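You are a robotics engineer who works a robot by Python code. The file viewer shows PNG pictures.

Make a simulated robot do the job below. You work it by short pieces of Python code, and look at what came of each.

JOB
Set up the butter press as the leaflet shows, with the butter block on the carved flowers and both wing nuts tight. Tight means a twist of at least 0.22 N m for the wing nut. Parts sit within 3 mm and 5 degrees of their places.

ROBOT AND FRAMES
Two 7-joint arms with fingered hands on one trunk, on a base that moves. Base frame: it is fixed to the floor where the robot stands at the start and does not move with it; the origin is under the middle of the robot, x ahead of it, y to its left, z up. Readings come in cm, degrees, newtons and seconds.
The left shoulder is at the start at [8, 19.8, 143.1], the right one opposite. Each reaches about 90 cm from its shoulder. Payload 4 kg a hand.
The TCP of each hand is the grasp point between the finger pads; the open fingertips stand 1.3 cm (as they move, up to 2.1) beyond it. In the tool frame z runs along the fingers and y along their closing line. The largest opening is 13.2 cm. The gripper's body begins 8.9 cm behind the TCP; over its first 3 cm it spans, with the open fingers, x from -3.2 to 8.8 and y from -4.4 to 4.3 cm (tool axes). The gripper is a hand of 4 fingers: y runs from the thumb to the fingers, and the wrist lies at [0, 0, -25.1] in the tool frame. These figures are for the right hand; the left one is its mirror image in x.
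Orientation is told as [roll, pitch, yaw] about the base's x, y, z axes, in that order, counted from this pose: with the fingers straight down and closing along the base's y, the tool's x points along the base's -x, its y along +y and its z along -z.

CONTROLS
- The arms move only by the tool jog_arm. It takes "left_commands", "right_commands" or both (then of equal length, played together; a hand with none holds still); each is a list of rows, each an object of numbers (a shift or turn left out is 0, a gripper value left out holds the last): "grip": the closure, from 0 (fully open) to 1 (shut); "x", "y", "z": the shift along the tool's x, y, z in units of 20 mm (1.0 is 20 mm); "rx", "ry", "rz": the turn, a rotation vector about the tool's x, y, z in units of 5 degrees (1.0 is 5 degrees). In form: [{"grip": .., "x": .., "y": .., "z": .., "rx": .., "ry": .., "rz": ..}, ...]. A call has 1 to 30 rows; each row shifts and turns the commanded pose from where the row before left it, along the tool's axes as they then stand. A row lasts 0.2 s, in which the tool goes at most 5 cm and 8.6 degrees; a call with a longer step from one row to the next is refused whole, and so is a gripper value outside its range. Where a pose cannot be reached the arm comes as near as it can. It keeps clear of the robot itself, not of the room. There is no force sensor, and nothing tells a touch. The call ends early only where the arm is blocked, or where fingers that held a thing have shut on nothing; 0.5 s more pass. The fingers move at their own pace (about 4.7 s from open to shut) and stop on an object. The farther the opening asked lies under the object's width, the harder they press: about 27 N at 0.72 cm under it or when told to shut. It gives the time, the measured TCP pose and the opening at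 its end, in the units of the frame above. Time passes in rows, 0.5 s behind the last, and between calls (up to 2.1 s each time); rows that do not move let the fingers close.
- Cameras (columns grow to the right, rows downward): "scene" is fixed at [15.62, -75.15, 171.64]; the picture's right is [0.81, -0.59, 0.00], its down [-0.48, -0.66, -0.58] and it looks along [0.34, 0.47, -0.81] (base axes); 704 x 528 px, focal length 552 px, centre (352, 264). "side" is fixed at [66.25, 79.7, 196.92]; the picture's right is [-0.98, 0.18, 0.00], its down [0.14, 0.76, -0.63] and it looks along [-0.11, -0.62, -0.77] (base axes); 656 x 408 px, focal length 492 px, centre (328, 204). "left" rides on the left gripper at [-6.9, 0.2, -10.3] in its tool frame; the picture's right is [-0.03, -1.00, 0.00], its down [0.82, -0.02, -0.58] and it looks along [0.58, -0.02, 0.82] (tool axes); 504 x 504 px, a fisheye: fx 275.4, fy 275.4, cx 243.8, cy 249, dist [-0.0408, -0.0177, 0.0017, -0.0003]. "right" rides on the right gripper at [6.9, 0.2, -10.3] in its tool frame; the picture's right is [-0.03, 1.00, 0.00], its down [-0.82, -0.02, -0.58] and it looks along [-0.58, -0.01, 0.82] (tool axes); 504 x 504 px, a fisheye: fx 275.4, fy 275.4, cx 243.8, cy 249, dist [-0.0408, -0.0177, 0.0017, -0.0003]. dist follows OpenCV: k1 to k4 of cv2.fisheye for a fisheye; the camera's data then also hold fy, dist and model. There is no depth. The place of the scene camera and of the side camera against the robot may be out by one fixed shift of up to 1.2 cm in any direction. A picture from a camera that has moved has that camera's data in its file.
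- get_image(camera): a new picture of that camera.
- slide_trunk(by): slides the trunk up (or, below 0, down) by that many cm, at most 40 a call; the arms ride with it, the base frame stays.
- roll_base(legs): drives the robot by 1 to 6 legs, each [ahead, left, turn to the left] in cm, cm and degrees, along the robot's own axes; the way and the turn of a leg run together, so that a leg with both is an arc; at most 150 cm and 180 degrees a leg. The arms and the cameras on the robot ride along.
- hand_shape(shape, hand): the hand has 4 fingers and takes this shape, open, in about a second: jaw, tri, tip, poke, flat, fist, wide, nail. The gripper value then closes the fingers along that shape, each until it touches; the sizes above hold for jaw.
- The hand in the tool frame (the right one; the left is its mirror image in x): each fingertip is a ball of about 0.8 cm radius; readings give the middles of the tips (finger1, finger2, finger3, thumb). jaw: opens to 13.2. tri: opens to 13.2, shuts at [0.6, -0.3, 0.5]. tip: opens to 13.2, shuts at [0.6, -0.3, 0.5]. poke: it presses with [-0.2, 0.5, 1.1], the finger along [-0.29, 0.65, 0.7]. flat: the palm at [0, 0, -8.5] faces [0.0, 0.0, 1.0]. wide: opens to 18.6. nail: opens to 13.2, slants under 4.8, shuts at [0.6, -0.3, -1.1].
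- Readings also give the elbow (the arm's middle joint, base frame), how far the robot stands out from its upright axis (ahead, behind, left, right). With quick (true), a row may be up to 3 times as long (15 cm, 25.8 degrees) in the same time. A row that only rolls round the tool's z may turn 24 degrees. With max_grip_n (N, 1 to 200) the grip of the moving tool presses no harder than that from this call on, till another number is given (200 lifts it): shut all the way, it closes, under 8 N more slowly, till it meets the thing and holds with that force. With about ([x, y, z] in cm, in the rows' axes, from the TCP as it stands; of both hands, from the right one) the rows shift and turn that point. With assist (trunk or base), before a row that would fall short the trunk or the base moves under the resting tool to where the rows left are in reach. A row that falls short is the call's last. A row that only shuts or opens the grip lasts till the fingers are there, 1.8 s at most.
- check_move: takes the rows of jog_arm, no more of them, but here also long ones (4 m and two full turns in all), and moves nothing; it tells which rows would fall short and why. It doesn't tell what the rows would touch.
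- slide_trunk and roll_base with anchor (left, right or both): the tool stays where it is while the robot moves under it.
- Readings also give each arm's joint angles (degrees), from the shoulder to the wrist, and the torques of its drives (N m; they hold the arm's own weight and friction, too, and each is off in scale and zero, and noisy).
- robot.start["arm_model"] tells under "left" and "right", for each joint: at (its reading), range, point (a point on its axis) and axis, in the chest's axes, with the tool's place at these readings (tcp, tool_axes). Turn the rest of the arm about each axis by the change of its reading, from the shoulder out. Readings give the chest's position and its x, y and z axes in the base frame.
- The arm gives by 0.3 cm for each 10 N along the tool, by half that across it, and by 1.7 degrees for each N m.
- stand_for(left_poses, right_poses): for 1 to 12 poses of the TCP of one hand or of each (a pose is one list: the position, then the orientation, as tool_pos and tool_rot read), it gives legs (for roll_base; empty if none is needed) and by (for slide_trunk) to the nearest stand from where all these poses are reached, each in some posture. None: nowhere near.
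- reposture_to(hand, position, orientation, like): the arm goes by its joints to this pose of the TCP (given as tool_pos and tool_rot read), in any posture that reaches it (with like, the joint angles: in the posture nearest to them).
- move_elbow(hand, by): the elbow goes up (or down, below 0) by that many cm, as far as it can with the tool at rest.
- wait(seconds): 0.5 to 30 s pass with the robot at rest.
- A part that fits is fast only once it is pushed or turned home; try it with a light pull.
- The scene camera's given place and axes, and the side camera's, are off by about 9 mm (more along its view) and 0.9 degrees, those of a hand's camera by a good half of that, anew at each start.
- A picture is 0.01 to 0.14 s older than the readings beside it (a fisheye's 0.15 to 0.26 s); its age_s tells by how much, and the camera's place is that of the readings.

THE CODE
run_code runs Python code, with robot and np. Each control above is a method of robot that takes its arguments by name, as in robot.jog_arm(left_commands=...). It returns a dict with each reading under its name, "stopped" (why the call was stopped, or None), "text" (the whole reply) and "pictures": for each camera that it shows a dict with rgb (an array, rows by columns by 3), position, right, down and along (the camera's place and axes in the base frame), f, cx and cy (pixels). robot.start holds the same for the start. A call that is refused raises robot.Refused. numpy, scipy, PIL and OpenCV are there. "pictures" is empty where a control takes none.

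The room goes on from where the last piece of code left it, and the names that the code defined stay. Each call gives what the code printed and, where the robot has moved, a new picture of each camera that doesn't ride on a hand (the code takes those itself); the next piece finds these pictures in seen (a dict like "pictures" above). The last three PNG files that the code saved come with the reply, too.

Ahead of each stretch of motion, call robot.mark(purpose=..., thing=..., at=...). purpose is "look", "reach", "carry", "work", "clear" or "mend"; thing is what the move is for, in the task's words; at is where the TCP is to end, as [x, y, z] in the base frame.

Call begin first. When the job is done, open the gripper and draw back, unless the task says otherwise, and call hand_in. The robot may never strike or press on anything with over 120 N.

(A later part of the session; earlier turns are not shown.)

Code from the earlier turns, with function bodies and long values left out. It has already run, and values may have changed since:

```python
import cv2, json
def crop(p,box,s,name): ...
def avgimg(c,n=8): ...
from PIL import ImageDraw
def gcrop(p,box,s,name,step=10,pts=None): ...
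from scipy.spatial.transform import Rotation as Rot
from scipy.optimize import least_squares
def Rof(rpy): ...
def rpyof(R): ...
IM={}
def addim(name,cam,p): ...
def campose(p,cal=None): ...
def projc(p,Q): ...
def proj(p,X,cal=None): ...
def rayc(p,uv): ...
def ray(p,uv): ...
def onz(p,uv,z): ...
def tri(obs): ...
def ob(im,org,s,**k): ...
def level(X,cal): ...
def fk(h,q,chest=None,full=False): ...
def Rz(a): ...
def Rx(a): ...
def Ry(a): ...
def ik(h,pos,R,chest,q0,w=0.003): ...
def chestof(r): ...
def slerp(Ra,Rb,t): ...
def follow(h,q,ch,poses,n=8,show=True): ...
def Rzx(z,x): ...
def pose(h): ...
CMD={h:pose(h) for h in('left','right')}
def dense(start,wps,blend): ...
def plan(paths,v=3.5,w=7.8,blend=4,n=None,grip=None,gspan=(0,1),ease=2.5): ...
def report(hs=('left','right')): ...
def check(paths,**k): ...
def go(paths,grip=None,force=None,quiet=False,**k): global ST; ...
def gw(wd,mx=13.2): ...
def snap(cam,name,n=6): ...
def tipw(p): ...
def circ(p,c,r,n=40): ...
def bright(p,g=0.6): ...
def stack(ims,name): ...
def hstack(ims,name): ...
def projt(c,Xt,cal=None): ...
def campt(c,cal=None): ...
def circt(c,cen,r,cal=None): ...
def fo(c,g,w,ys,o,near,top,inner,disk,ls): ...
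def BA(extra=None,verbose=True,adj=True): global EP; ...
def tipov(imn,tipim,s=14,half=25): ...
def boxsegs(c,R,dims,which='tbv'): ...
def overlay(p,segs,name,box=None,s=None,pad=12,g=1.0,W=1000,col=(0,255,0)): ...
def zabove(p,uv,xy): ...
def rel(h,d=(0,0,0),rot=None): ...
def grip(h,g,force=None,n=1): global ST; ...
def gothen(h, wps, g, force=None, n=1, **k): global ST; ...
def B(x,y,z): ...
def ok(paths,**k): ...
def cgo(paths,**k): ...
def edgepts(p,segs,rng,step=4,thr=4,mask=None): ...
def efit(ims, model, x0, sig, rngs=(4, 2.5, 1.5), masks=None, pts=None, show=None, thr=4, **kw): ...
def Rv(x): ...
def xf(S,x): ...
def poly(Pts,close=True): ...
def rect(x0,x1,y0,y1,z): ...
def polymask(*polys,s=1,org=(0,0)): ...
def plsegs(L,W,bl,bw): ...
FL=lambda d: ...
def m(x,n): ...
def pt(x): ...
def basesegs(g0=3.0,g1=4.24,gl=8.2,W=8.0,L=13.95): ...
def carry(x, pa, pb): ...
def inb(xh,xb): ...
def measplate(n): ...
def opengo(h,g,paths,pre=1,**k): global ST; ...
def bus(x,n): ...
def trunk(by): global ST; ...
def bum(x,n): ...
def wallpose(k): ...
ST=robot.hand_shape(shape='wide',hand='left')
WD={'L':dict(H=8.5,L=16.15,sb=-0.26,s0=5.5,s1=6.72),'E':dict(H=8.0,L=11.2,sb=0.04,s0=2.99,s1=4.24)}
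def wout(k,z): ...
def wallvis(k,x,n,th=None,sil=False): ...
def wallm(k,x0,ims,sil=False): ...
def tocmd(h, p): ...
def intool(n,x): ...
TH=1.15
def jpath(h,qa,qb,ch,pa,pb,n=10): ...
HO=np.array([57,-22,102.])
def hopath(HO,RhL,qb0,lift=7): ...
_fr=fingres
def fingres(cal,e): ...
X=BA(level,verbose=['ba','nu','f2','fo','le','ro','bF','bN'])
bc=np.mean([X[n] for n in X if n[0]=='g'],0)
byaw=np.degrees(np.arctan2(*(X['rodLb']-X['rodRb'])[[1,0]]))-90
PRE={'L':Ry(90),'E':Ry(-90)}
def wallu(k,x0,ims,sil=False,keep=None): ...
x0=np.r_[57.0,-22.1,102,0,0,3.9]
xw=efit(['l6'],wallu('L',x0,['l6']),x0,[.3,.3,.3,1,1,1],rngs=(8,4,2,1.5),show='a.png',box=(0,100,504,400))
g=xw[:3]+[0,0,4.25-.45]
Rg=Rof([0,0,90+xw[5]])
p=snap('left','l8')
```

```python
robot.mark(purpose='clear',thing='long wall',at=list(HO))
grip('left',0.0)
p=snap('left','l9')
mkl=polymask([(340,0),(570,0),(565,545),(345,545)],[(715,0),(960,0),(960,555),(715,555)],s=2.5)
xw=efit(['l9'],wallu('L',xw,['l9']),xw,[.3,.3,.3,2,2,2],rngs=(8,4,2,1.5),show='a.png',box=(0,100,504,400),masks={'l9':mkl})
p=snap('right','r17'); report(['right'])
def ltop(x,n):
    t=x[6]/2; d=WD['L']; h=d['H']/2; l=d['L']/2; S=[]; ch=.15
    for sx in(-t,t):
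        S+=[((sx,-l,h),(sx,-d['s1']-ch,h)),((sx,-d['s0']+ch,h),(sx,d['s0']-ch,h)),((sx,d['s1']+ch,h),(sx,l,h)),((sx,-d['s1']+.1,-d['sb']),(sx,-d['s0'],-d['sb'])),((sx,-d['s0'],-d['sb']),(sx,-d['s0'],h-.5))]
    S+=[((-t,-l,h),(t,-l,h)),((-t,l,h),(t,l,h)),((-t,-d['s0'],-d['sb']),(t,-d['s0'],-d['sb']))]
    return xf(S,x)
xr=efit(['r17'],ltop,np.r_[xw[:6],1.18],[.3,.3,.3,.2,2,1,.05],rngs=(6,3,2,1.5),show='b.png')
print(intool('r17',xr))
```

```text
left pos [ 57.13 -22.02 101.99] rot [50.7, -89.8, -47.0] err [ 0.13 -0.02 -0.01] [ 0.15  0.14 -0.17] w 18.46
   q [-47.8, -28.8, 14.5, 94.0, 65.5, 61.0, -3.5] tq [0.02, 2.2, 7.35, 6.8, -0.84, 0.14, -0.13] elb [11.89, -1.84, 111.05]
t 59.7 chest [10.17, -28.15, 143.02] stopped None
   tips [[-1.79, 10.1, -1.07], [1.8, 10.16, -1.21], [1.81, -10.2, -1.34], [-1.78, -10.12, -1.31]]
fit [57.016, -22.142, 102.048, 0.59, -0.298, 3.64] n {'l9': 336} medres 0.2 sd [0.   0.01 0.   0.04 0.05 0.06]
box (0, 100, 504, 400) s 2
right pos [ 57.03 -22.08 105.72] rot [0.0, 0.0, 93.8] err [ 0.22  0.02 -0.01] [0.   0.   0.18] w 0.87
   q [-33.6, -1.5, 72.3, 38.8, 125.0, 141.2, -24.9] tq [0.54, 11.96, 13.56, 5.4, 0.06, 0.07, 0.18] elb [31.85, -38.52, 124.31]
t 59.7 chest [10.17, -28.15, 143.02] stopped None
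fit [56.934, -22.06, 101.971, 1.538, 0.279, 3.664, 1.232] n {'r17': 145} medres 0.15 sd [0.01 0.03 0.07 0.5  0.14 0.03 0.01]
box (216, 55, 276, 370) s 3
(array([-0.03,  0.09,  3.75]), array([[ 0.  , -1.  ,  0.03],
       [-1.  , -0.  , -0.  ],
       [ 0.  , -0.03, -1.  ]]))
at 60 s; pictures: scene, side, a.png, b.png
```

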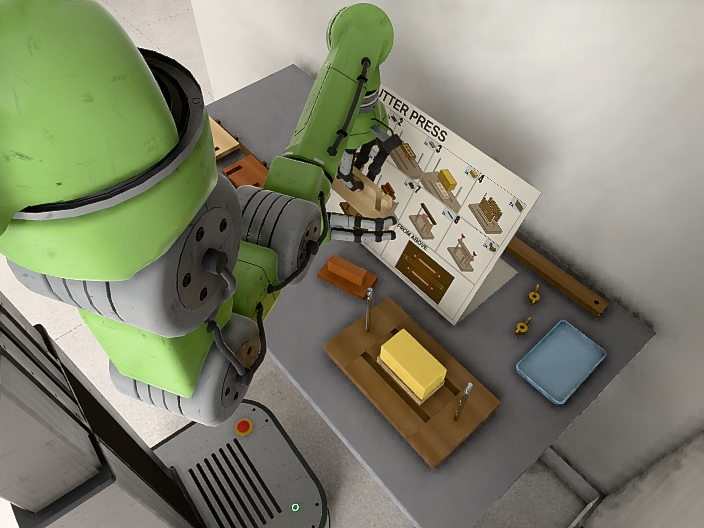

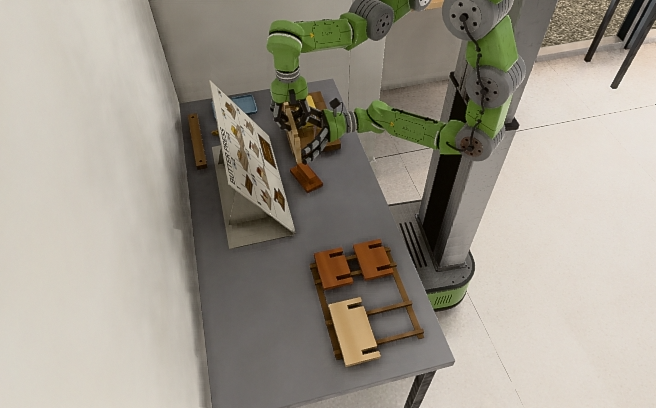

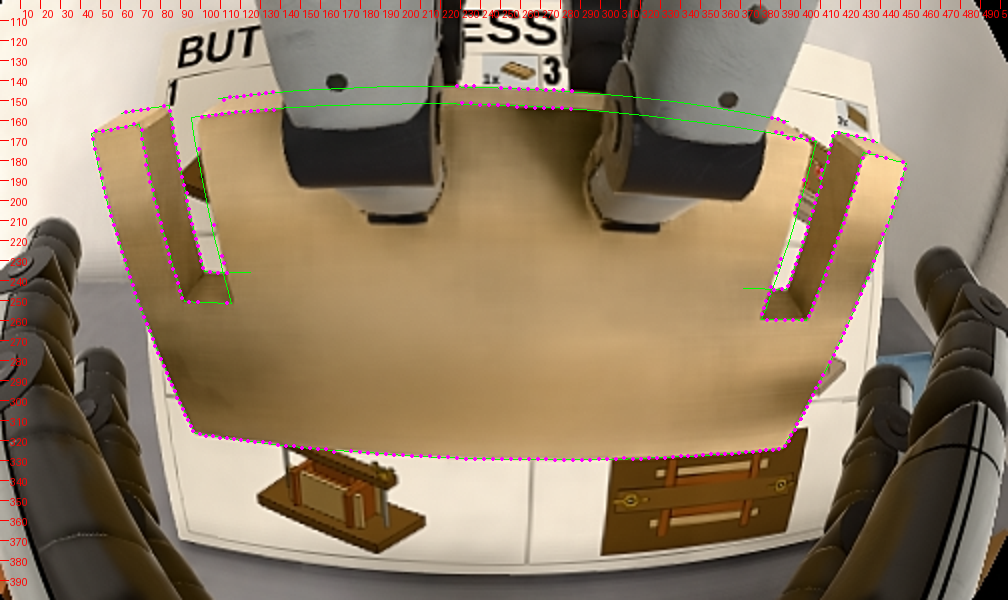

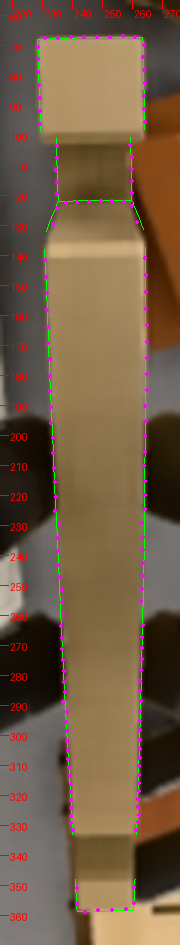

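```python
TH=1.19
def efit(ims,model,x0,sig,rngs=(4,2.5,1.5),masks=None,pts=None,show=None,thr=4,**kw):
    x0=np.array(x0,float);x=x0.copy(); sig=np.array(sig,float)
    for rng in rngs:
        E={n:edgepts(IM[n],np.array(model(x,n)),rng,mask=(masks or {}).get(n),thr=thr) for n in ims}
        A={n:(np.array([e[0] for e in E[n]]),np.array([e[1] for e in E[n]]),np.array([e[2] for e in E[n]]),np.array([e[3] for e in E[n]])) for n in ims if E[n]}
        fs=max(.6,rng/3)
        def f(x):
            r=[]
            for n,(k,t,u,nn) in A.items():
                S=np.array(model(x,n)); Pp=S[k,0]+t[:,None]*(S[k,1]-S[k,0]); r.append(((proj(IM[n],Pp)-u)*nn).sum(1))
            if pts: r.append(pts(x))
            r=np.concatenate(r); r=np.sign(r)*fs*np.sqrt(np.log1p((r/fs)**2))
            return np.r_[(x-x0)/sig*.6,r]
        s=least_squares(f,x); x=s.x
    print('fit',x.round(3).tolist(),'n',{n:len(E[n]) for n in ims},'medres',np.median(np.abs(s.fun)).round(2),'sd',(.5*np.sqrt(np.diag(np.linalg.pinv(s.jac.T@s.jac)))).round(2))
    if show:
        n=ims[0]; p=IM[n]; S=np.array(model(x,n)); L=np.vstack([proj(p,np.linspace(a,b,14)) for a,b in S]); H_,W_=p['rgb'].shape[:2]
        box=kw.pop('box',(max(0,int(L[:,0].min())-12),max(0,int(L[:,1].min())-12),min(W_,int(L[:,0].max())+12),min(H_,int(L[:,1].max())+12)))
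        sc=max(3,int(1100/max(box[2]-box[0],box[3]-box[1])))
        im=overlay(p,S,None,box=box,s=sc,**kw); d=ImageDraw.Draw(im)
        for e in E[n]:
            a=(e[2]-box[:2])*sc; d.ellipse([a[0]-1.2,a[1]-1.2,a[0]+1.2,a[1]+1.2],fill=(255,0,255))
        im.save(show)
    return x
xr17=efit(['r17'],ltop,np.r_[xw[:6],1.2],[.3,.3,.3,.1,2,1,.05],rngs=(6,3,2,1.5))
def duo(specs,dry=False,force=None):
    # specs: hand -> (waypoints, delay, plan kwargs)
    global ST
    rows={};tr={}
    for h,(w,d,k) in specs.items():
        r,t=plan({h:w},**k); rows[h]=[{}]*d+r[h]; tr[h]=[CMD[h]]*d+t[h]
    n=max(len(r) for r in rows.values()); print({h:len(r) for h,r in rows.items()})
    for h in rows: tr[h]+=[tr[h][-1]]*(n-len(rows[h])); rows[h]+=[{}]*(n-len(rows[h]))
    r=robot.check_move(**{h+'_commands':rows[h][:30] for h in rows})
    if 'fall short' in r['text']: print(r['text']); raise RuntimeError('not in reach')
    if dry: return tr
    for a in range(0,n,30):
        ST=robot.jog_arm(**{h+'_commands':rows[h][a:a+30] for h in rows})
        for h in rows: CMD[h]=tr[h][min(a+30,n)-1]
        if ST['stopped']:
            print(ST['text'])
            for h in rows: CMD[h]=pose(h)
            raise RuntimeError('stopped')
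    report(list(rows))
def backpath(pb,Rb,qb0,t1=1.0):
    ch=chestof(ST); q=np.array(ST['left_joint angles']); pa=CMD['left'][0]
    qb,e=ik('left',pb,Rb,ch,qb0); print(q.round(),qb.round(),round(e,2))
    jp=jpath('left',q,qb,ch,pa,pb); out=[]
    for t,(p_,R_) in zip(np.linspace(0,1,11),jp):
        p_=p_.copy(); p_[2]=pa[2]+(pb[2]-pa[2])*t**2; p_[0]=pa[0]+(pb[0]-pa[0])*t**1.3
        if 0<t<=t1+1e-6: out.append((p_,R_))
    if t1==1: out[-1]=(pb,Rb)
    return out
c1,a1=wallpose('L1')
lp=backpath(c1+[0,0,7],Rof([0,0,180+a1]),[50,20,15,60,140,115,5],.9)
GX=3.635
Rp=Rz(byaw)@Rx(-.55)@Rof([0,0,90])
tgt=B(-GX,0,14.7)
rp=[([60.5,-22,105.7],CMD['right'][1]),(B(10,1,17.5),Rp),(B(2,0,16),Rp),(B(-GX,0,15.8),Rp),(tgt,Rp)]
sp={'right':(rp,0,dict(v=3,blend=4)),'left':(lp,6,dict(w=8.5,blend=3,ease=2))}
tr=duo(sp,dry=True)
for k in range(0,14):
    pr,Rr=tr['right'][k];pl,Rl=tr['left'][k]; print(k,pr,pl+Rl@[0,-10.1,-1.3])
```

```text
fit [56.938, -22.108, 102.089, 0.621, 0.27, 3.659, 1.214] n {'r17': 145} medres 0.16 sd [0.01 0.01 0.03 0.08 0.13 0.03 0.01]
[-48. -29.  14.  94.  66.  61.  -4.] [ 49.  22.  14.  58. 141. 116.   6.] 0.0
{'right': 17, 'left': 28}
0 [ 57.37 -22.09 105.72] [ 56.38 -32.16 102.  ]
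1 [ 59.05 -22.1  105.7 ] [ 56.38 -32.16 102.  ]
2 [ 60.27 -24.38 105.17] [ 56.38 -32.16 102.  ]
3 [ 60.2  -27.13 104.55] [ 56.38 -32.16 102.  ]
4 [ 60.03 -29.87 103.94] [ 56.38 -32.16 102.  ]
5 [ 59.87 -32.62 103.33] [ 56.38 -32.16 102.  ]
6 [ 59.71 -35.36 102.71] [ 56.65 -31.38 102.18]
7 [ 59.55 -38.1  102.1 ] [ 57.47 -28.96 102.72]
8 [ 59.39 -40.85 101.49] [ 58.55 -25.55 103.39]
9 [ 59.13 -43.58 100.86] [ 59.57 -21.93 103.96]
10 [ 57.8  -45.91 100.17] [ 60.52 -18.11 104.44]
11 [ 55.34 -47.06  99.55] [ 61.36 -14.17 104.81]
12 [ 52.61 -47.56  99.08] [ 62.06 -10.13 105.07]
13 [ 49.84 -47.94  98.75] [ 62.62  -6.05 105.22]
at 60 s; pictures: scene, side
```

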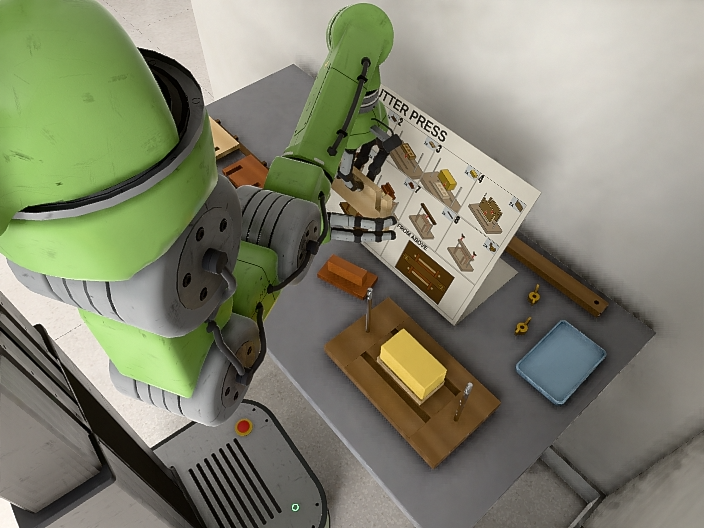

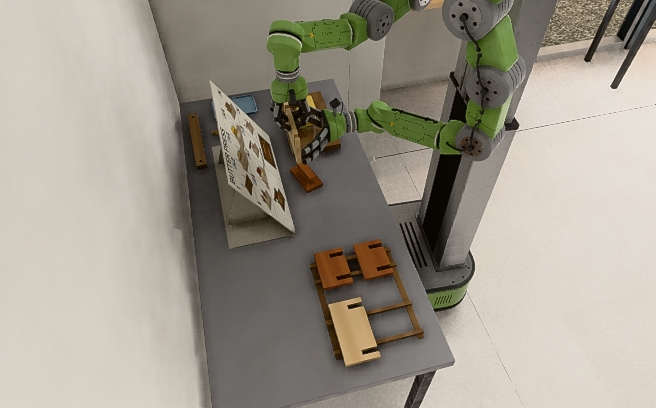

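```python
robot.mark(purpose='carry',thing='long wall',at=list(tgt))
duo(sp)
p=snap('right','r18'); snap('scene','s6')
xr=efit(['r18'],ltop,np.r_[carry(xr17,'r17','r18'),1.214],[.1,.1,.1,.1,2,1,.001],rngs=(4,2,1.5))
overlay(p,np.vstack([xf(basesegs(),np.r_[bc,0,0,byaw]),ltop(xr,0)]),'a.png',box=(0,0,504,400),s=3)
overlay(IM['s6'],boxsegs(xr[:3],Rv(xr[3:6]),(1.2,16.15,8.5)),'b.png')
```

```text
{'right': 17, 'left': 28}
right pos [ 45.45 -48.16  97.45] rot [0.0, 0.5, 93.8] err [-0.07  0.1  -0.01] [ 0.05  0.   -0.03] w 0.82
   q [0.1, -54.3, 79.2, 77.9, 133.4, 128.7, -50.0] tq [0.36, 2.33, 11.29, 5.57, -0.02, 0.08, 0.22] elb [14.6, -48.1, 119.61]
left pos [51.15 26.3  92.07] rot [-8.5, -6.3, 171.1] err [-0.03  0.21  0.11] [-0.12 -0.05 -0.02] w 18.52
   q [40.8, 12.9, 20.1, 68.1, 127.5, 121.9, -4.0] tq [0.06, 12.28, 12.19, 6.88, -0.23, -0.07, -0.13] elb [30.25, 1.91, 114.52]
t 65.7 chest [10.24, -28.07, 142.98] stopped None
fit [45.608, -48.09, 93.81, 0.255, 0.509, 2.199, 1.214] n {'r18': 144} medres 0.21 sd [0.01 0.01 0.02 0.08 0.14 0.03 0.  ]
box (0, 0, 504, 400) s 3
box (350, 292, 453, 418) s 7
at 66 s; pictures: scene, side, a.png, b.png
```

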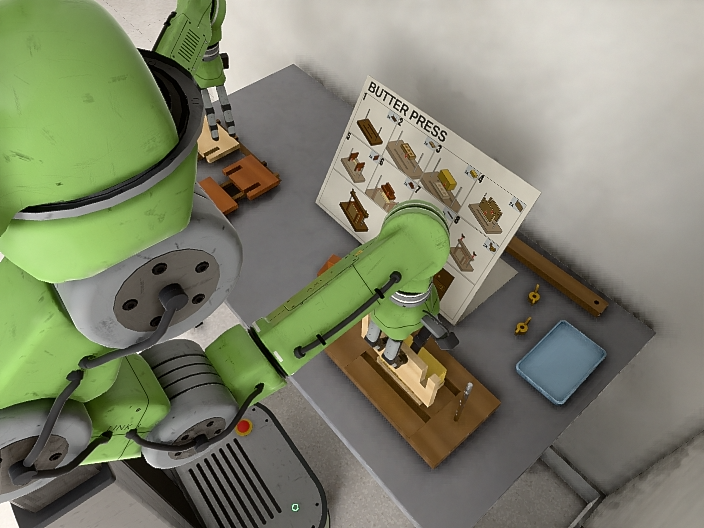

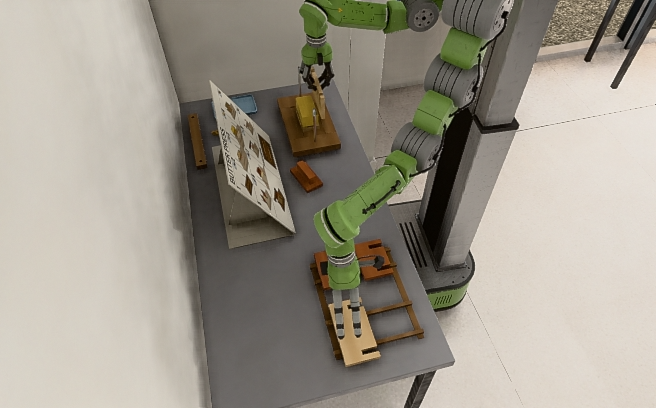

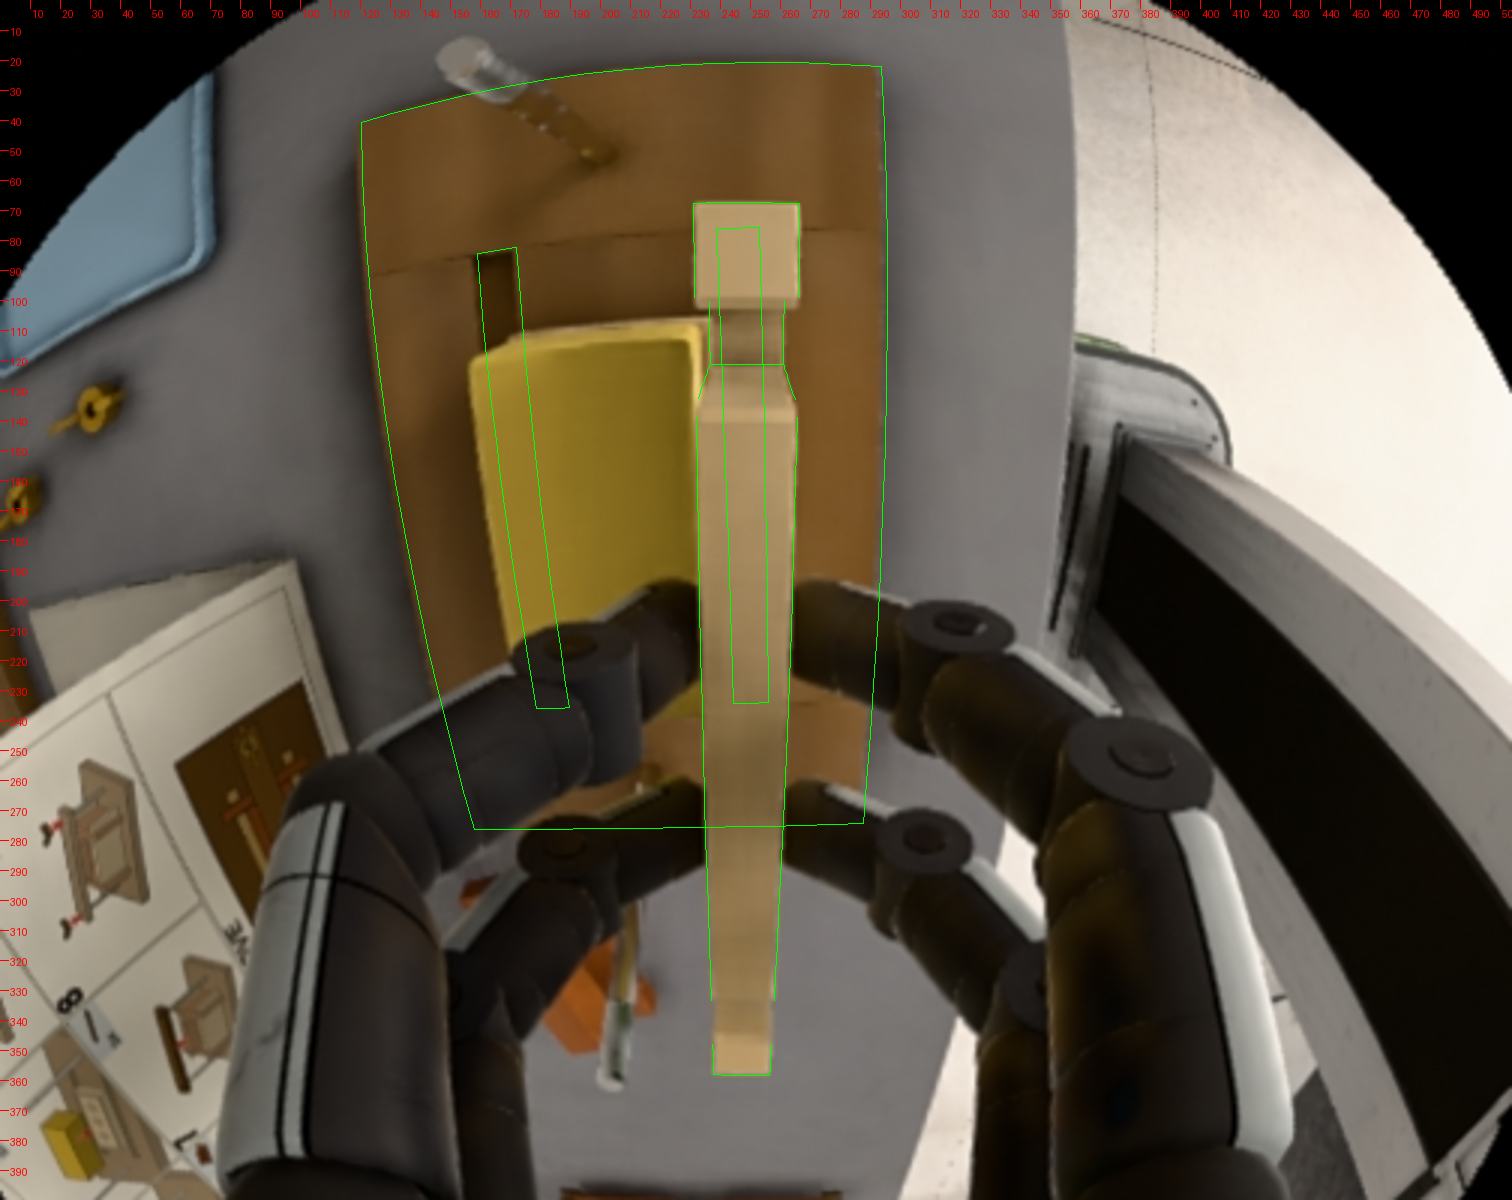

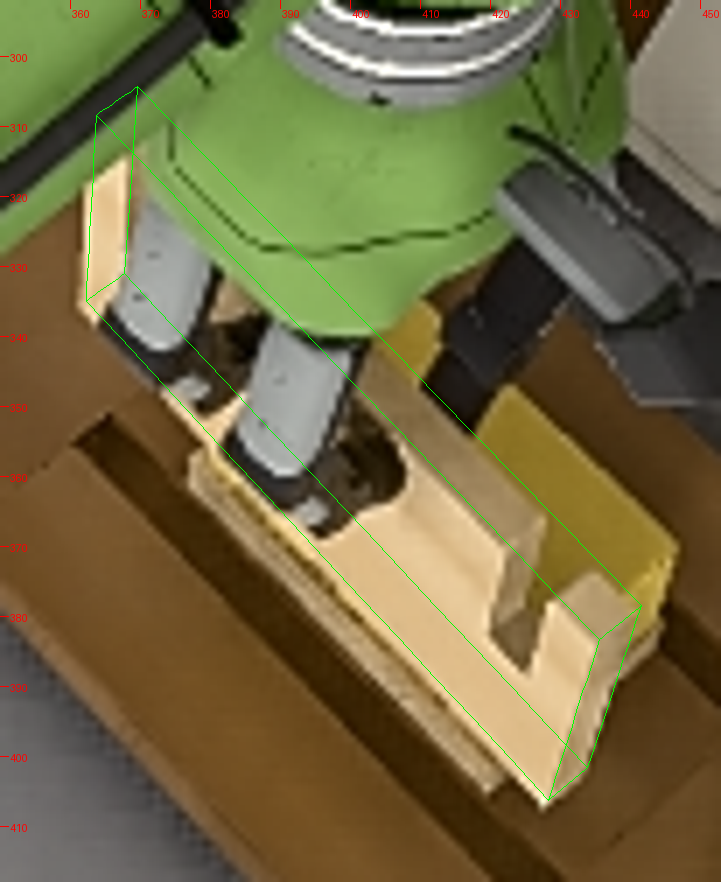

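```python
FING=[[(705,570),(650,572),(505,630),(490,680),(330,745),(270,820),(255,1300),(520,1300),(500,1000),(610,935),(705,870),(705,770),(640,775),(520,820),(500,830),(640,770),(650,705),(705,675)],
[(790,570),(850,572),(1010,610),(1030,645),(1210,730),(1310,1100),(1310,1300),(1030,1300),(985,1000),(860,920),(780,875),(780,770),(850,770),(985,815),(1010,830),(885,765),(880,700),(790,670)]]
def hullmask(p,Pts,grow=3):
    uv=proj(p,np.array(Pts).reshape(-1,3)); M=np.zeros(p['rgb'].shape[:2],np.uint8)
    cv2.fillConvexPoly(M,cv2.convexHull(np.int32(uv)),1); return cv2.dilate(M,np.ones((2*grow+1,2*grow+1),np.uint8))
def boxpts(c,R,d): return np.vstack([np.linspace(a,b,6) for a,b in boxsegs(c,R,d)])
def mkmask(n,boxes,fing=FING,grow=3,extra=()):
    p=IM[n]; M=np.zeros(p['rgb'].shape[:2],np.uint8)
    for b in boxes: M|=hullmask(p,boxpts(*b),grow)
    if p['cam']=='right':
        for q in list(fing)+list(extra): cv2.fillPoly(M,[np.int32(np.array(q)/3)],1)
        M[425:]=1
    return lambda u,k=None: M[int(u[1]),int(u[0])]>0
def statics(): return [(B(0,0,3),Rz(byaw),(5.8,10.8,6)),(B(0,11,6.9),Rz(byaw),(.8,.8,13.8)),(B(0,-11,6.9),Rz(byaw),(.8,.8,13.8))]
# sizes of the base from the earlier close pictures
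def mb(x,n): 
    i=['r5','r6','r4','r14'].index(n); return xf(basesegs(*x[:5]),x[5+6*i:11+6*i])
mk0=polymask([(510,320),(995,320),(980,560),(1350,700),(1350,1200),(1040,1200),(1000,900),(930,900),(915,965),(590,965),(580,890),(490,960),(400,1200),(150,1200),(150,800),(380,620),(525,570)],s=3)
mk14=mkmask('r14',statics(),fing=[[(990,570),(1400,570),(1400,1300),(960,1300)]])
xx=efit(['r5','r6','r4','r14'],mb,np.r_[3.0,4.26,8.2,8,13.95,np.tile(np.r_[bc,0,0,byaw],4)],np.r_[.1,.1,.1,.005,.1,np.tile([.15,.15,.15,.15,.15,.3],4)],masks={'r5':mk0,'r6':mk0,'r4':mk0,'r14':mk14},rngs=(5,3,1.5))
BD=xx[:5]
def fitbase(n,boxes,show=None,x0=None,**k):
    return efit([n],lambda x,n:xf(basesegs(*BD),x),np.r_[bc,0,0,byaw] if x0 is None else x0,[.2,.2,.15,.12,.12,.4],masks={n:mkmask(n,statics()+boxes,**k)},rngs=(4,2.5,1.5),show=show)
xb=fitbase('r18',[(xr[:3],Rv(xr[3:6]),(1.2,16.15,8.5))],show='a.png')
def ends(xr,xb,pts):
    return np.array([Rv(xb[3:6]).T@(xf(q,xr)-xb[:3]) for q in pts])
print(inb(xr,xb)); print(ends(xr,xb,[(0,-8.075,-4.25),(0,8.075,-4.25),(0,0,4.25)])); print(ST['right_fingertips'])
```

```text
fit [2.975, 4.299, 8.197, 8.0, 14.004, 49.304, -48.049, 82.653, 0.066, -0.236, 3.992, 49.132, -48.009, 82.841, 0.087, -0.147, 3.749, 49.164, -47.964, 82.784, 0.101, -0.285, 3.851, 49.165, -47.957, 82.755, 0.066, -0.07, 3.821] n {'r5': 229, 'r6': 249, 'r4': 179, 'r14': 177} medres 0.11 sd [0.   0.   0.01 0.   0.01 0.   0.01 0.01 0.04 0.05 0.03 0.   0.01 0.01 0.04 0.05 0.03 0.01 0.01 0.01 0.05 0.08 0.04 0.01 0.02 0.03 0.11 0.11 0.05]
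fit [49.304, -47.95, 82.784, 0.07, -0.012, 3.79] n {'r18': 137} medres 0.11 sd [0.01 0.01 0.02 0.09 0.1  0.05]
box (107, 8, 306, 289) s 3
(array([-3.69,  0.12, 11.03]), array([ 0.18,  0.52, -1.59]))
[[-3.96 -7.94  6.75]
 [-3.51  8.2   6.8 ]
 [-3.66  0.1  15.28]]
[[1.9, 1.13, 0.57], [-1.81, 1.0, 0.38], [-1.81, -1.16, 0.55], [1.87, -1.14, 0.49]]
at 66 s; pictures: a.png
```

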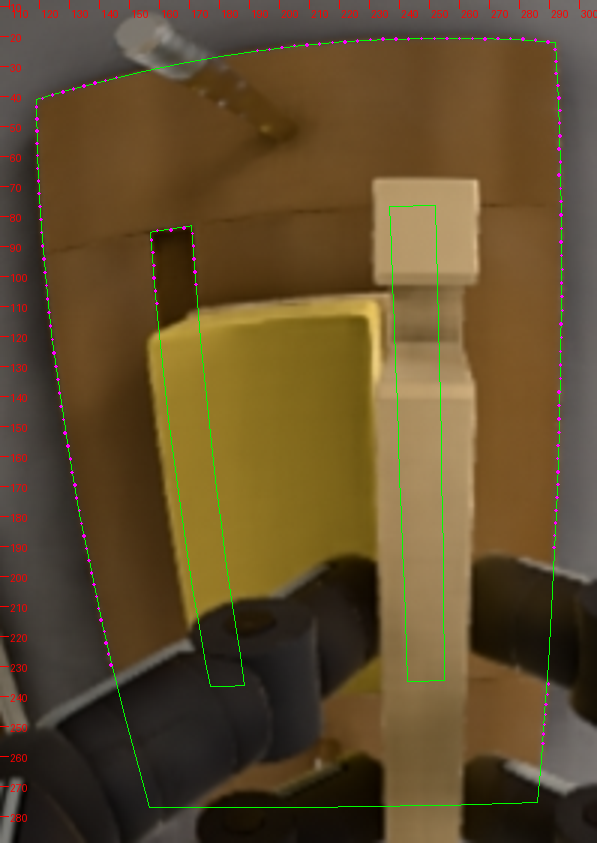

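```python
def measwall(n,prev,show='a.png',others=[]):
    global xr,xb
    p=snap('right',n)
    xr=efit([n],ltop,np.r_[carry(xr,prev,n),1.214],[.1,.1,.2,.1,2,1,.001],rngs=(4,2,1.5))
    xb=fitbase(n,[(xr[:3],Rv(xr[3:6]),(1.2,16.15,8.5))]+others)
    print(inb(xr,xb)); print(ends(xr,xb,[(0,-8.075,-4.25),(0,8.075,-4.25),(0,0,4.25)])); print(ST['right_fingertips'])
    overlay(p,np.vstack([xf(basesegs(*BD),xb),ltop(xr,0)]),show,box=(60,0,440,400),s=2.5)
robot.mark(purpose='carry',thing='long wall',at=list(B(-GX,0,7.5)))
go({'right':[rel('right',Rz(byaw)@[.06,-.12,-.7],Rz(1.7)),rel('right',Rz(byaw)@[.06,-.12,-4.75],Rz(1.7))]},v=1.2,blend=.3)
measwall('r19','r18')
```

```text
7 rows
right pos [ 45.75 -48.26  92.63] rot [0.1, 0.5, 95.4] err [ 0.16  0.11 -0.08] [ 0.04  0.1  -0.13] w 0.82
   q [0.3, -49.3, 70.7, 75.6, 138.7, 119.8, -46.5] tq [0.68, 2.4, 10.78, 6.17, 0.1, -0.03, 0.21] elb [14.87, -47.88, 117.71]
t 67.4 chest [10.25, -28.08, 142.98] stopped None
fit [45.685, -48.312, 89.035, 0.129, 0.937, 3.926, 1.214] n {'r19': 148} medres 0.18 sd [0.01 0.01 0.02 0.08 0.12 0.03 0.  ]
fit [49.295, -48.02, 82.644, 0.027, -0.03, 3.763] n {'r19': 156} medres 0.11 sd [0.01 0.01 0.01 0.07 0.09 0.05]
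(array([-3.62, -0.05,  6.39]), array([0.1 , 0.97, 0.16]))
[[-3.67 -8.12  2.13]
 [-3.71  8.03  2.16]
 [-3.55 -0.06 10.64]]
[[1.79, 1.02, 0.49], [-1.81, 1.0, 0.38], [-1.81, -1.16, 0.55], [1.87, -1.14, 0.49]]
box (60, 0, 440, 400) s 2.5
at 67 s; pictures: scene, side, a.png
```

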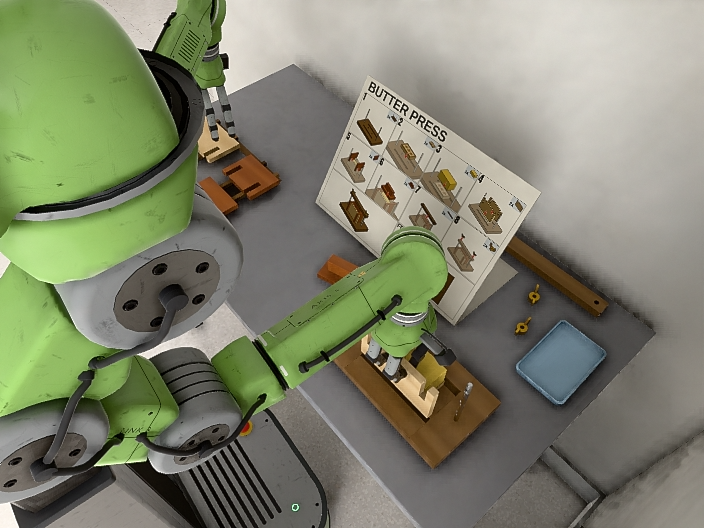

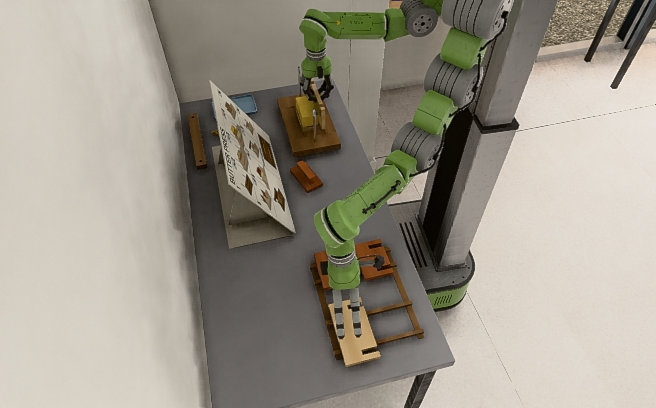

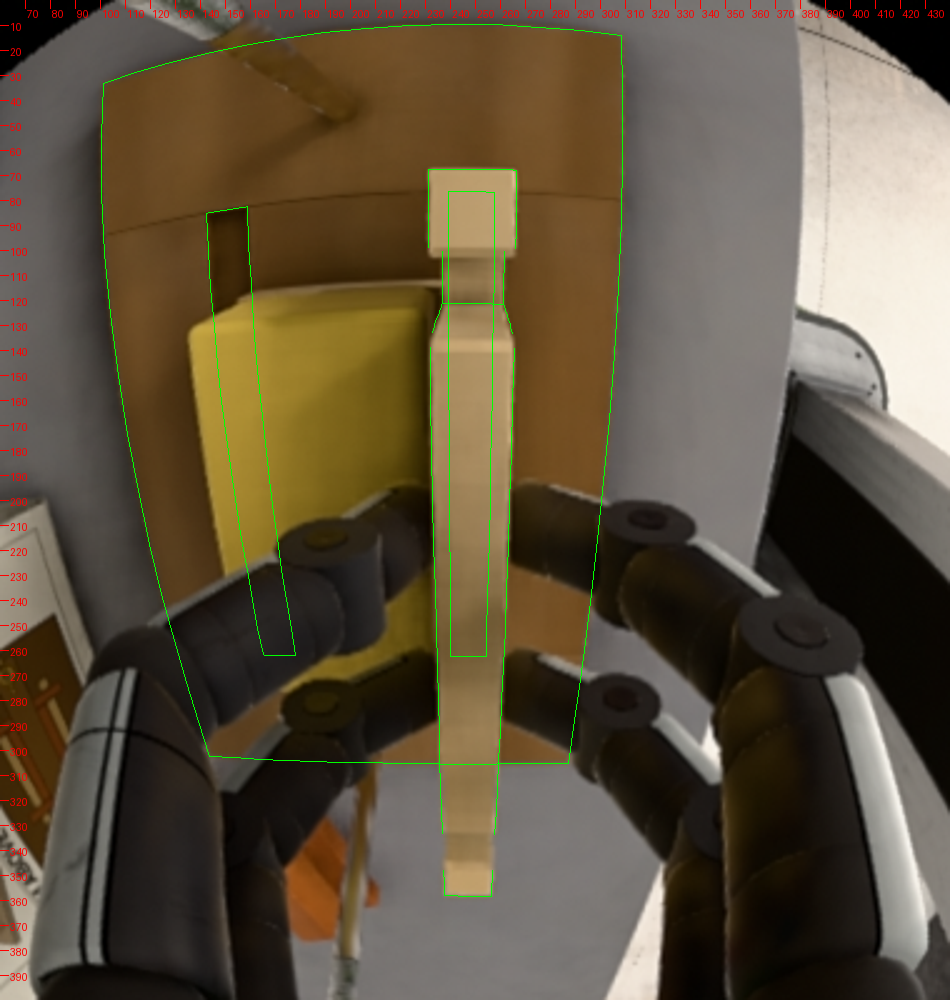

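```python
go({'right':[rel('right',Rz(byaw)@[.0,.04,-2.42])]},v=.5)
measwall('r20','r19'); snap('scene','s7'); gcrop(IM['s7'],(350,320,460,425),9,'b.png')
```

```text
8 rows
right pos [ 45.63 -48.25  90.29] rot [0.0, 0.5, 95.4] err [0.04 0.08 0.  ] [ 0.05  0.   -0.13] w 0.83
   q [0.3, -47.0, 66.7, 74.3, 141.2, 115.3, -44.0] tq [0.6, 2.67, 10.63, 5.77, 0.06, 0.05, 0.23] elb [14.98, -47.99, 116.84]
t 69.3 chest [10.24, -28.08, 142.98] stopped None
fit [45.595, -48.231, 86.541, 0.229, 0.938, 3.981, 1.214] n {'r20': 148} medres 0.15 sd [0.01 0.01 0.02 0.08 0.12 0.03 0.  ]
fit [49.182, -48.01, 82.547, 0.068, -0.039, 3.818] n {'r20': 144} medres 0.11 sd [0.01 0.01 0.01 0.06 0.08 0.04]
(array([-3.59,  0.02,  4.  ]), array([0.16, 0.98, 0.16]))
[[-3.64 -8.04 -0.28]
 [-3.69  8.11 -0.23]
 [-3.52  0.01  8.25]]
[[1.79, 1.02, 0.49], [-1.81, 1.0, 0.38], [-1.81, -1.16, 0.55], [1.87, -1.14, 0.49]]
box (60, 0, 440, 400) s 2.5
at 69 s; pictures: scene, side, a.png, b.png
```

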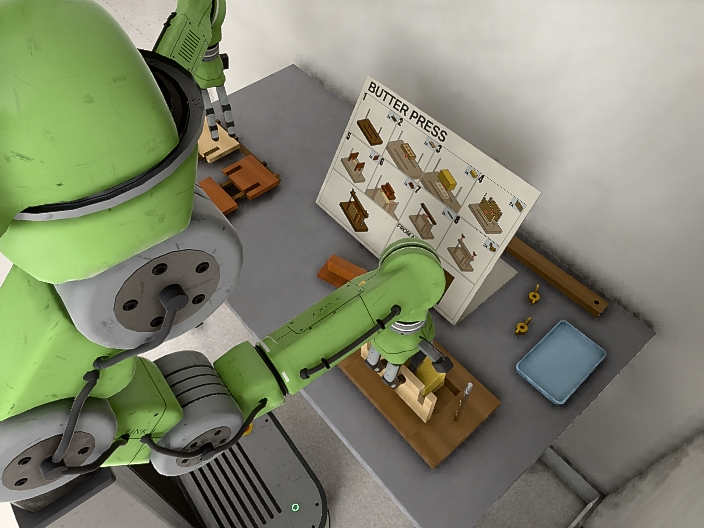

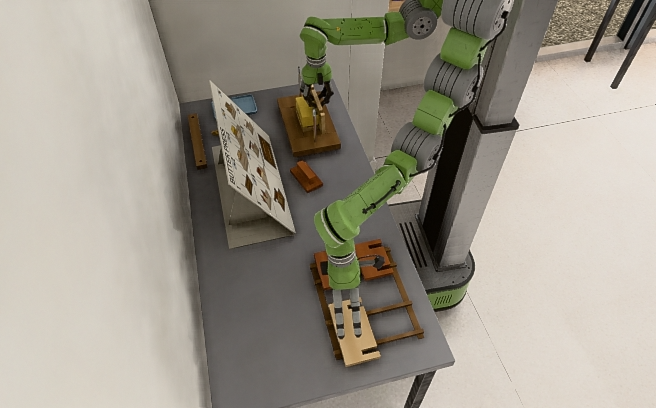

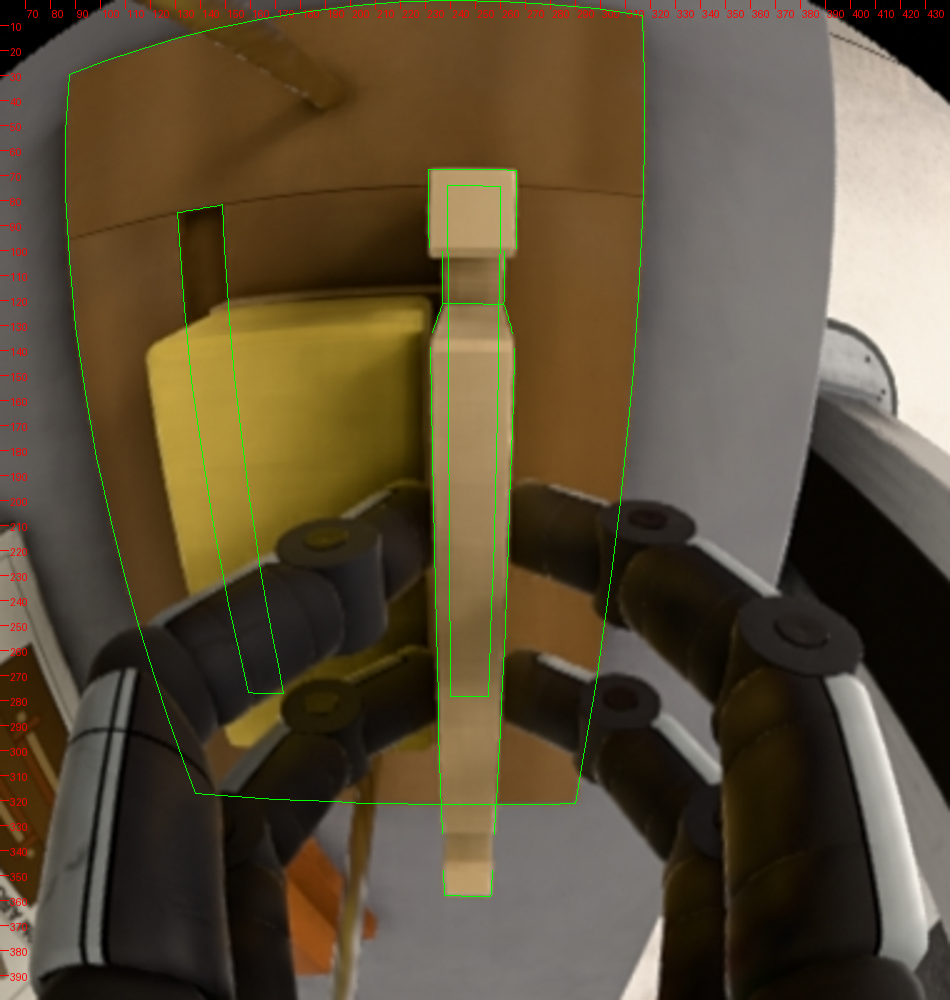

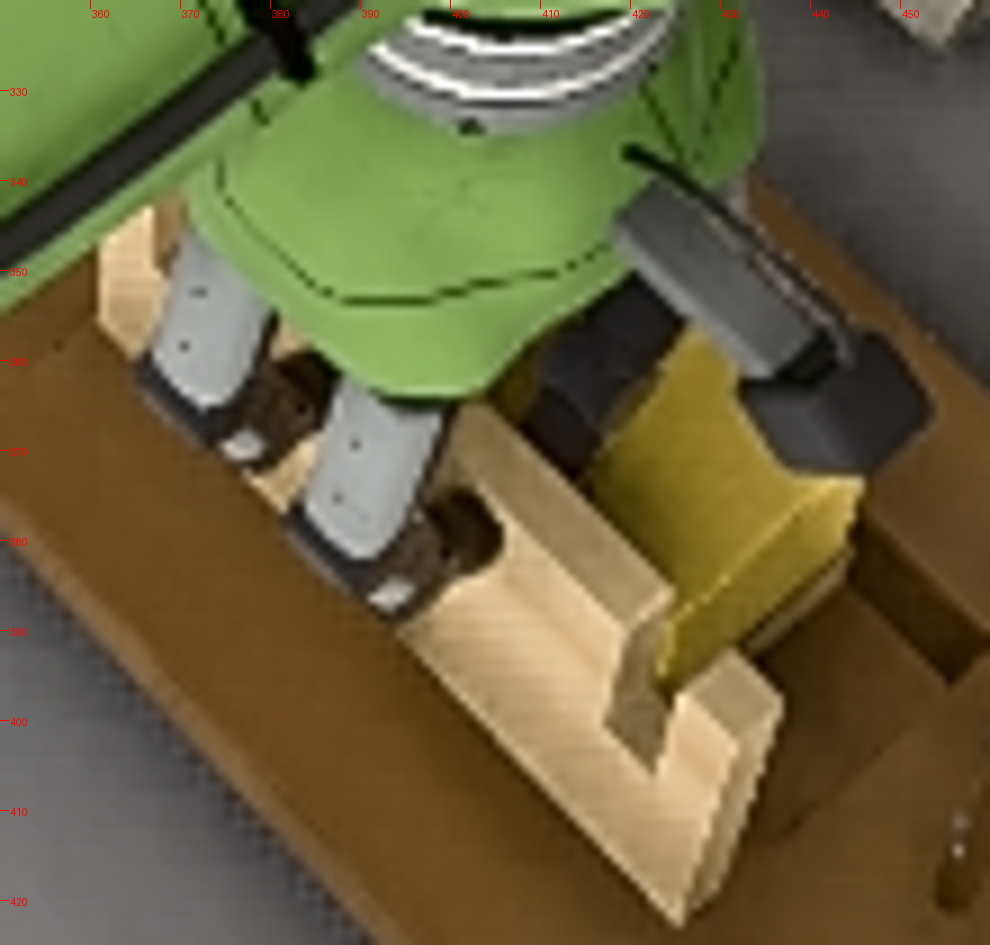

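```python
robot.mark(purpose='work',thing='long wall',at=list(B(-GX,0,7.4)))
go({'right':[rel('right',Rz(byaw)@[-.06,0,-.42])]},v=.4)
measwall('r21','r20')
```

```text
3 rows
right pos [ 45.65 -48.23  90.25] rot [-0.2, 0.6, 95.5] err [0.12 0.11 0.38] [-0.03 -0.2  -0.03] w 0.83
   q [0.3, -46.8, 66.5, 74.3, 141.4, 115.0, -43.8] tq [0.83, 0.92, 8.46, 3.33, -0.19, -0.13, 0.18] elb [14.98, -47.99, 116.84]
t 70.1 chest [10.15, -28.1, 143.11] stopped None
fit [45.679, -48.27, 86.586, 0.107, 0.735, 3.963, 1.214] n {'r21': 148} medres 0.15 sd [0.01 0.01 0.02 0.08 0.12 0.03 0.  ]
fit [49.231, -48.042, 82.755, -0.027, -0.071, 3.868] n {'r21': 142} medres 0.1 sd [0.01 0.01 0.01 0.06 0.08 0.04]
(array([-3.55,  0.01,  3.84]), array([0.13, 0.81, 0.09]))
[[-3.6  -8.05 -0.43]
 [-3.63  8.1  -0.39]
 [-3.49  0.    8.09]]
[[1.82, 1.02, 0.44], [-1.81, 1.0, 0.38], [-1.79, -1.12, 0.43], [1.87, -1.14, 0.49]]
box (60, 0, 440, 400) s 2.5
at 70 s; pictures: scene, side, a.png
```

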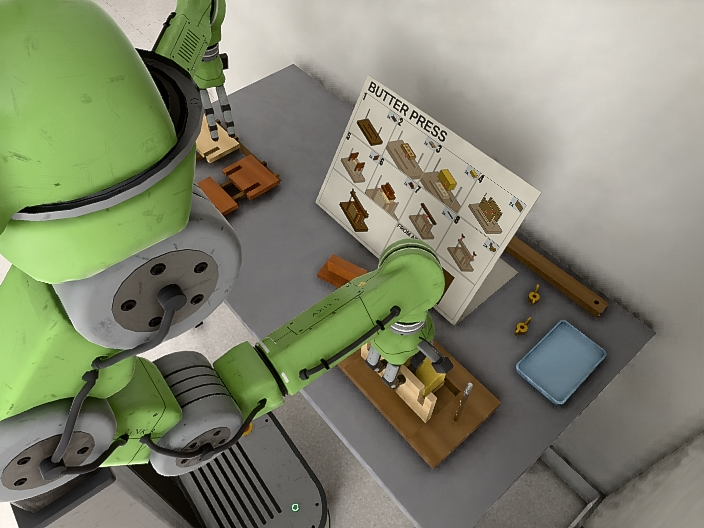

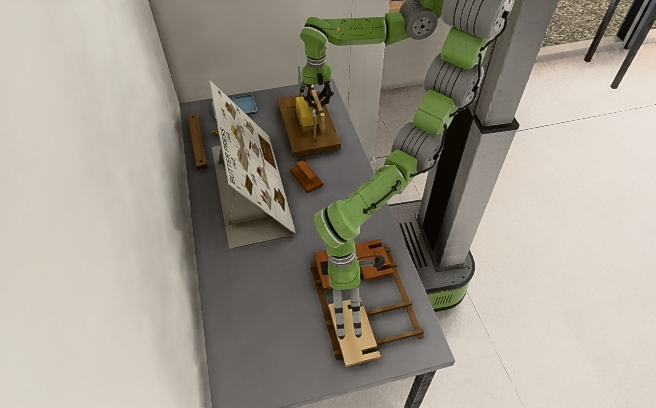

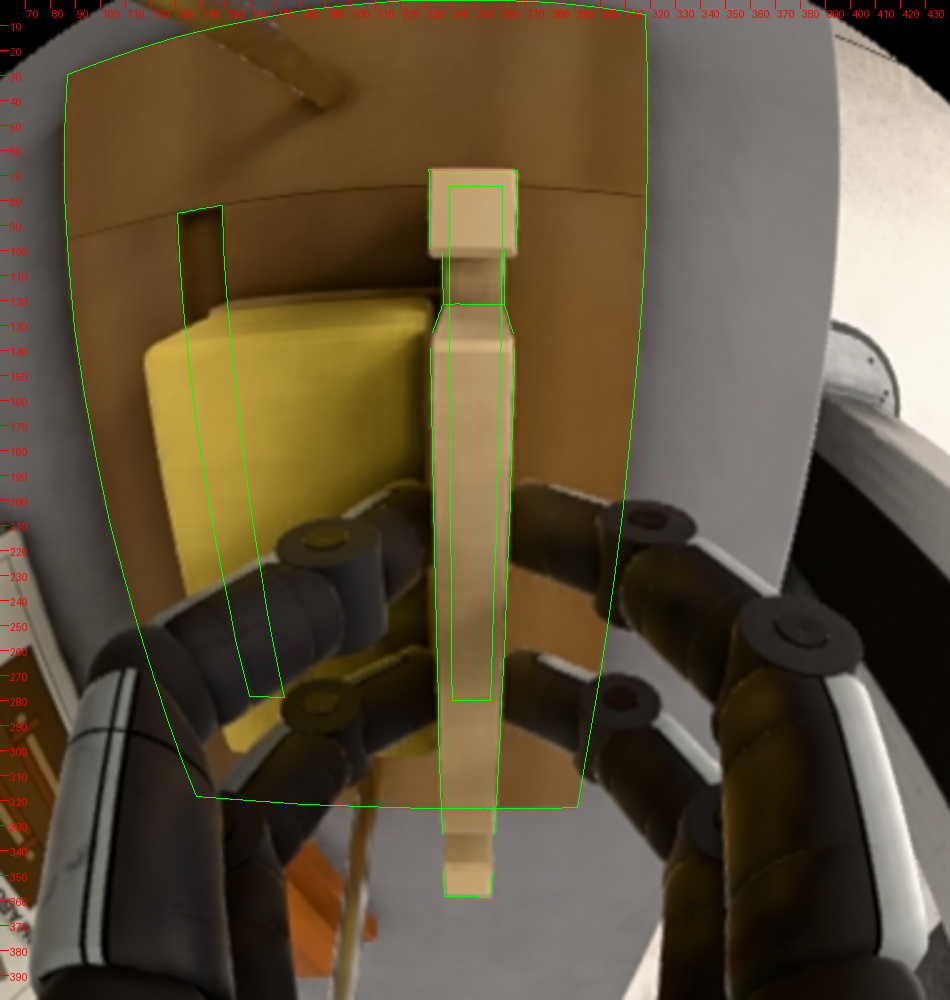

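```python
p=snap('left','l10')
x1=np.r_[c1-[0,0,.6],0,0,a1]
def darkmask(n,thr=70,grow=3):
    I=IM[n]['rgb'].astype(int); M=((I.max(2)<thr)).astype(np.uint8); M=cv2.morphologyEx(M,cv2.MORPH_OPEN,np.ones((15,15),np.uint8)); M=cv2.dilate(M,np.ones((2*grow+1,)*2,np.uint8))
    return lambda u,k=None: M[int(u[1]),int(u[0])]>0
xw=efit(['l10'],wallm('L',x1,['l10']),x1,[.3,.3,.3,.2,.2,1],rngs=(6,3,1.5)); print(x1)
# ball centre (tool z -0.3 at this width) a little under the middle of the thickness
g=(xw[:3]+x1[:3])/2+[-.12,0,-.3-.25]
robot.mark(purpose='clear',thing='long wall',at=[56,-46,106])
opengo('right',gw(3.0),{'right':[(B(-GX,0,13),CMD['right'][1]),(B(2,0,19),Rof([0,0,byaw+90])),([56,-46,106],Rof([0,0,byaw+90]))],'left':[(g+[0,0,5],Rof([0,0,180+a1])),(g,Rof([0,0,180+a1]))]},blend=3,v=2.8)
p=snap('left','l11')
xw=efit(['l11'],wallm('L',xw,['l11']),xw,[.3,.3,.3,.2,.2,1],rngs=(8,4,2,1.5),show='a.png',box=(0,100,504,400))
print(intool('l11',xw))
p=snap('right','r22')
WN=(B(-GX,0,3.75),Rz(byaw),(1.2,16.15,8.5)); WF=(B(GX,0,3.75),Rz(byaw),(1.2,16.15,8.5))
xb=fitbase('r22',[WN])
x0=np.r_[xf([-GX,0,3.75],xb),xb[3:]]
mkb=mkmask('r22',statics())
xn=efit(['r22'],wallu('L',x0,['r22']),x0,[.2,.2,.3,.2,1,.5],show='b.png',masks={'r22':mkb})
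print(ends(xn,xb,[(0,-8.075,4.25),(0,8.075,4.25)]))
```

```text
fit [50.177, 29.621, 82.028, 0.044, -0.023, 4.002] n {'l10': 265} medres 0.19 sd [0.   0.01 0.01 0.11 0.12 0.05]
[50.33 29.57 82.01  0.    0.    3.84]
right pos [ 56.05 -45.99 106.04] rot [0.1, 0.1, 93.9] err [0.05 0.01 0.04] [-0.11  0.09  0.07] w 2.97
   q [-2.8, -28.5, 88.7, 52.4, 120.1, 147.6, -60.8] tq [1.04, 7.93, 12.45, 5.01, 0.11, 0.07, 0.13] elb [26.23, -47.82, 122.53]
left pos [50.24 29.59 81.42] rot [0.0, 0.0, -176.2] err [ 0.11 -0.   -0.05] [ 0.    0.   -0.04] w 18.52
   q [49.8, 30.0, 2.6, 46.4, 151.7, 94.3, 15.6] tq [0.24, 14.37, 11.68, 7.02, -0.08, 0.2, -0.15] elb [31.27, 7.06, 116.31]
t 74.2 chest [10.37, -28.18, 142.8] stopped None
fit [50.372, 29.575, 82.056, 0.033, 0.281, 3.994] n {'l11': 450} medres 0.21 sd [0.   0.01 0.   0.05 0.04 0.03]
box (0, 100, 504, 400) s 3
(array([ 0.13,  0.02, -0.64]), array([[ 1., -0.,  0.],
       [-0., -1.,  0.],
       [ 0., -0., -1.]]))
fit [49.232, -48.043, 82.606, -0.006, -0.02, 3.763] n {'r22': 130} medres 0.18 sd [0.01 0.02 0.03 0.09 0.1  0.05]
fit [45.603, -48.266, 86.468, -0.044, 0.623, 3.899] n {'r22': 79} medres 0.08 sd [0.03 0.02 0.1  0.16 0.28 0.12]
box (309, 58, 374, 229) s 6
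[[-3.57 -8.06  8.12]
 [-3.61  8.09  8.11]]
at 74 s; pictures: scene, side, a.png, b.png
```

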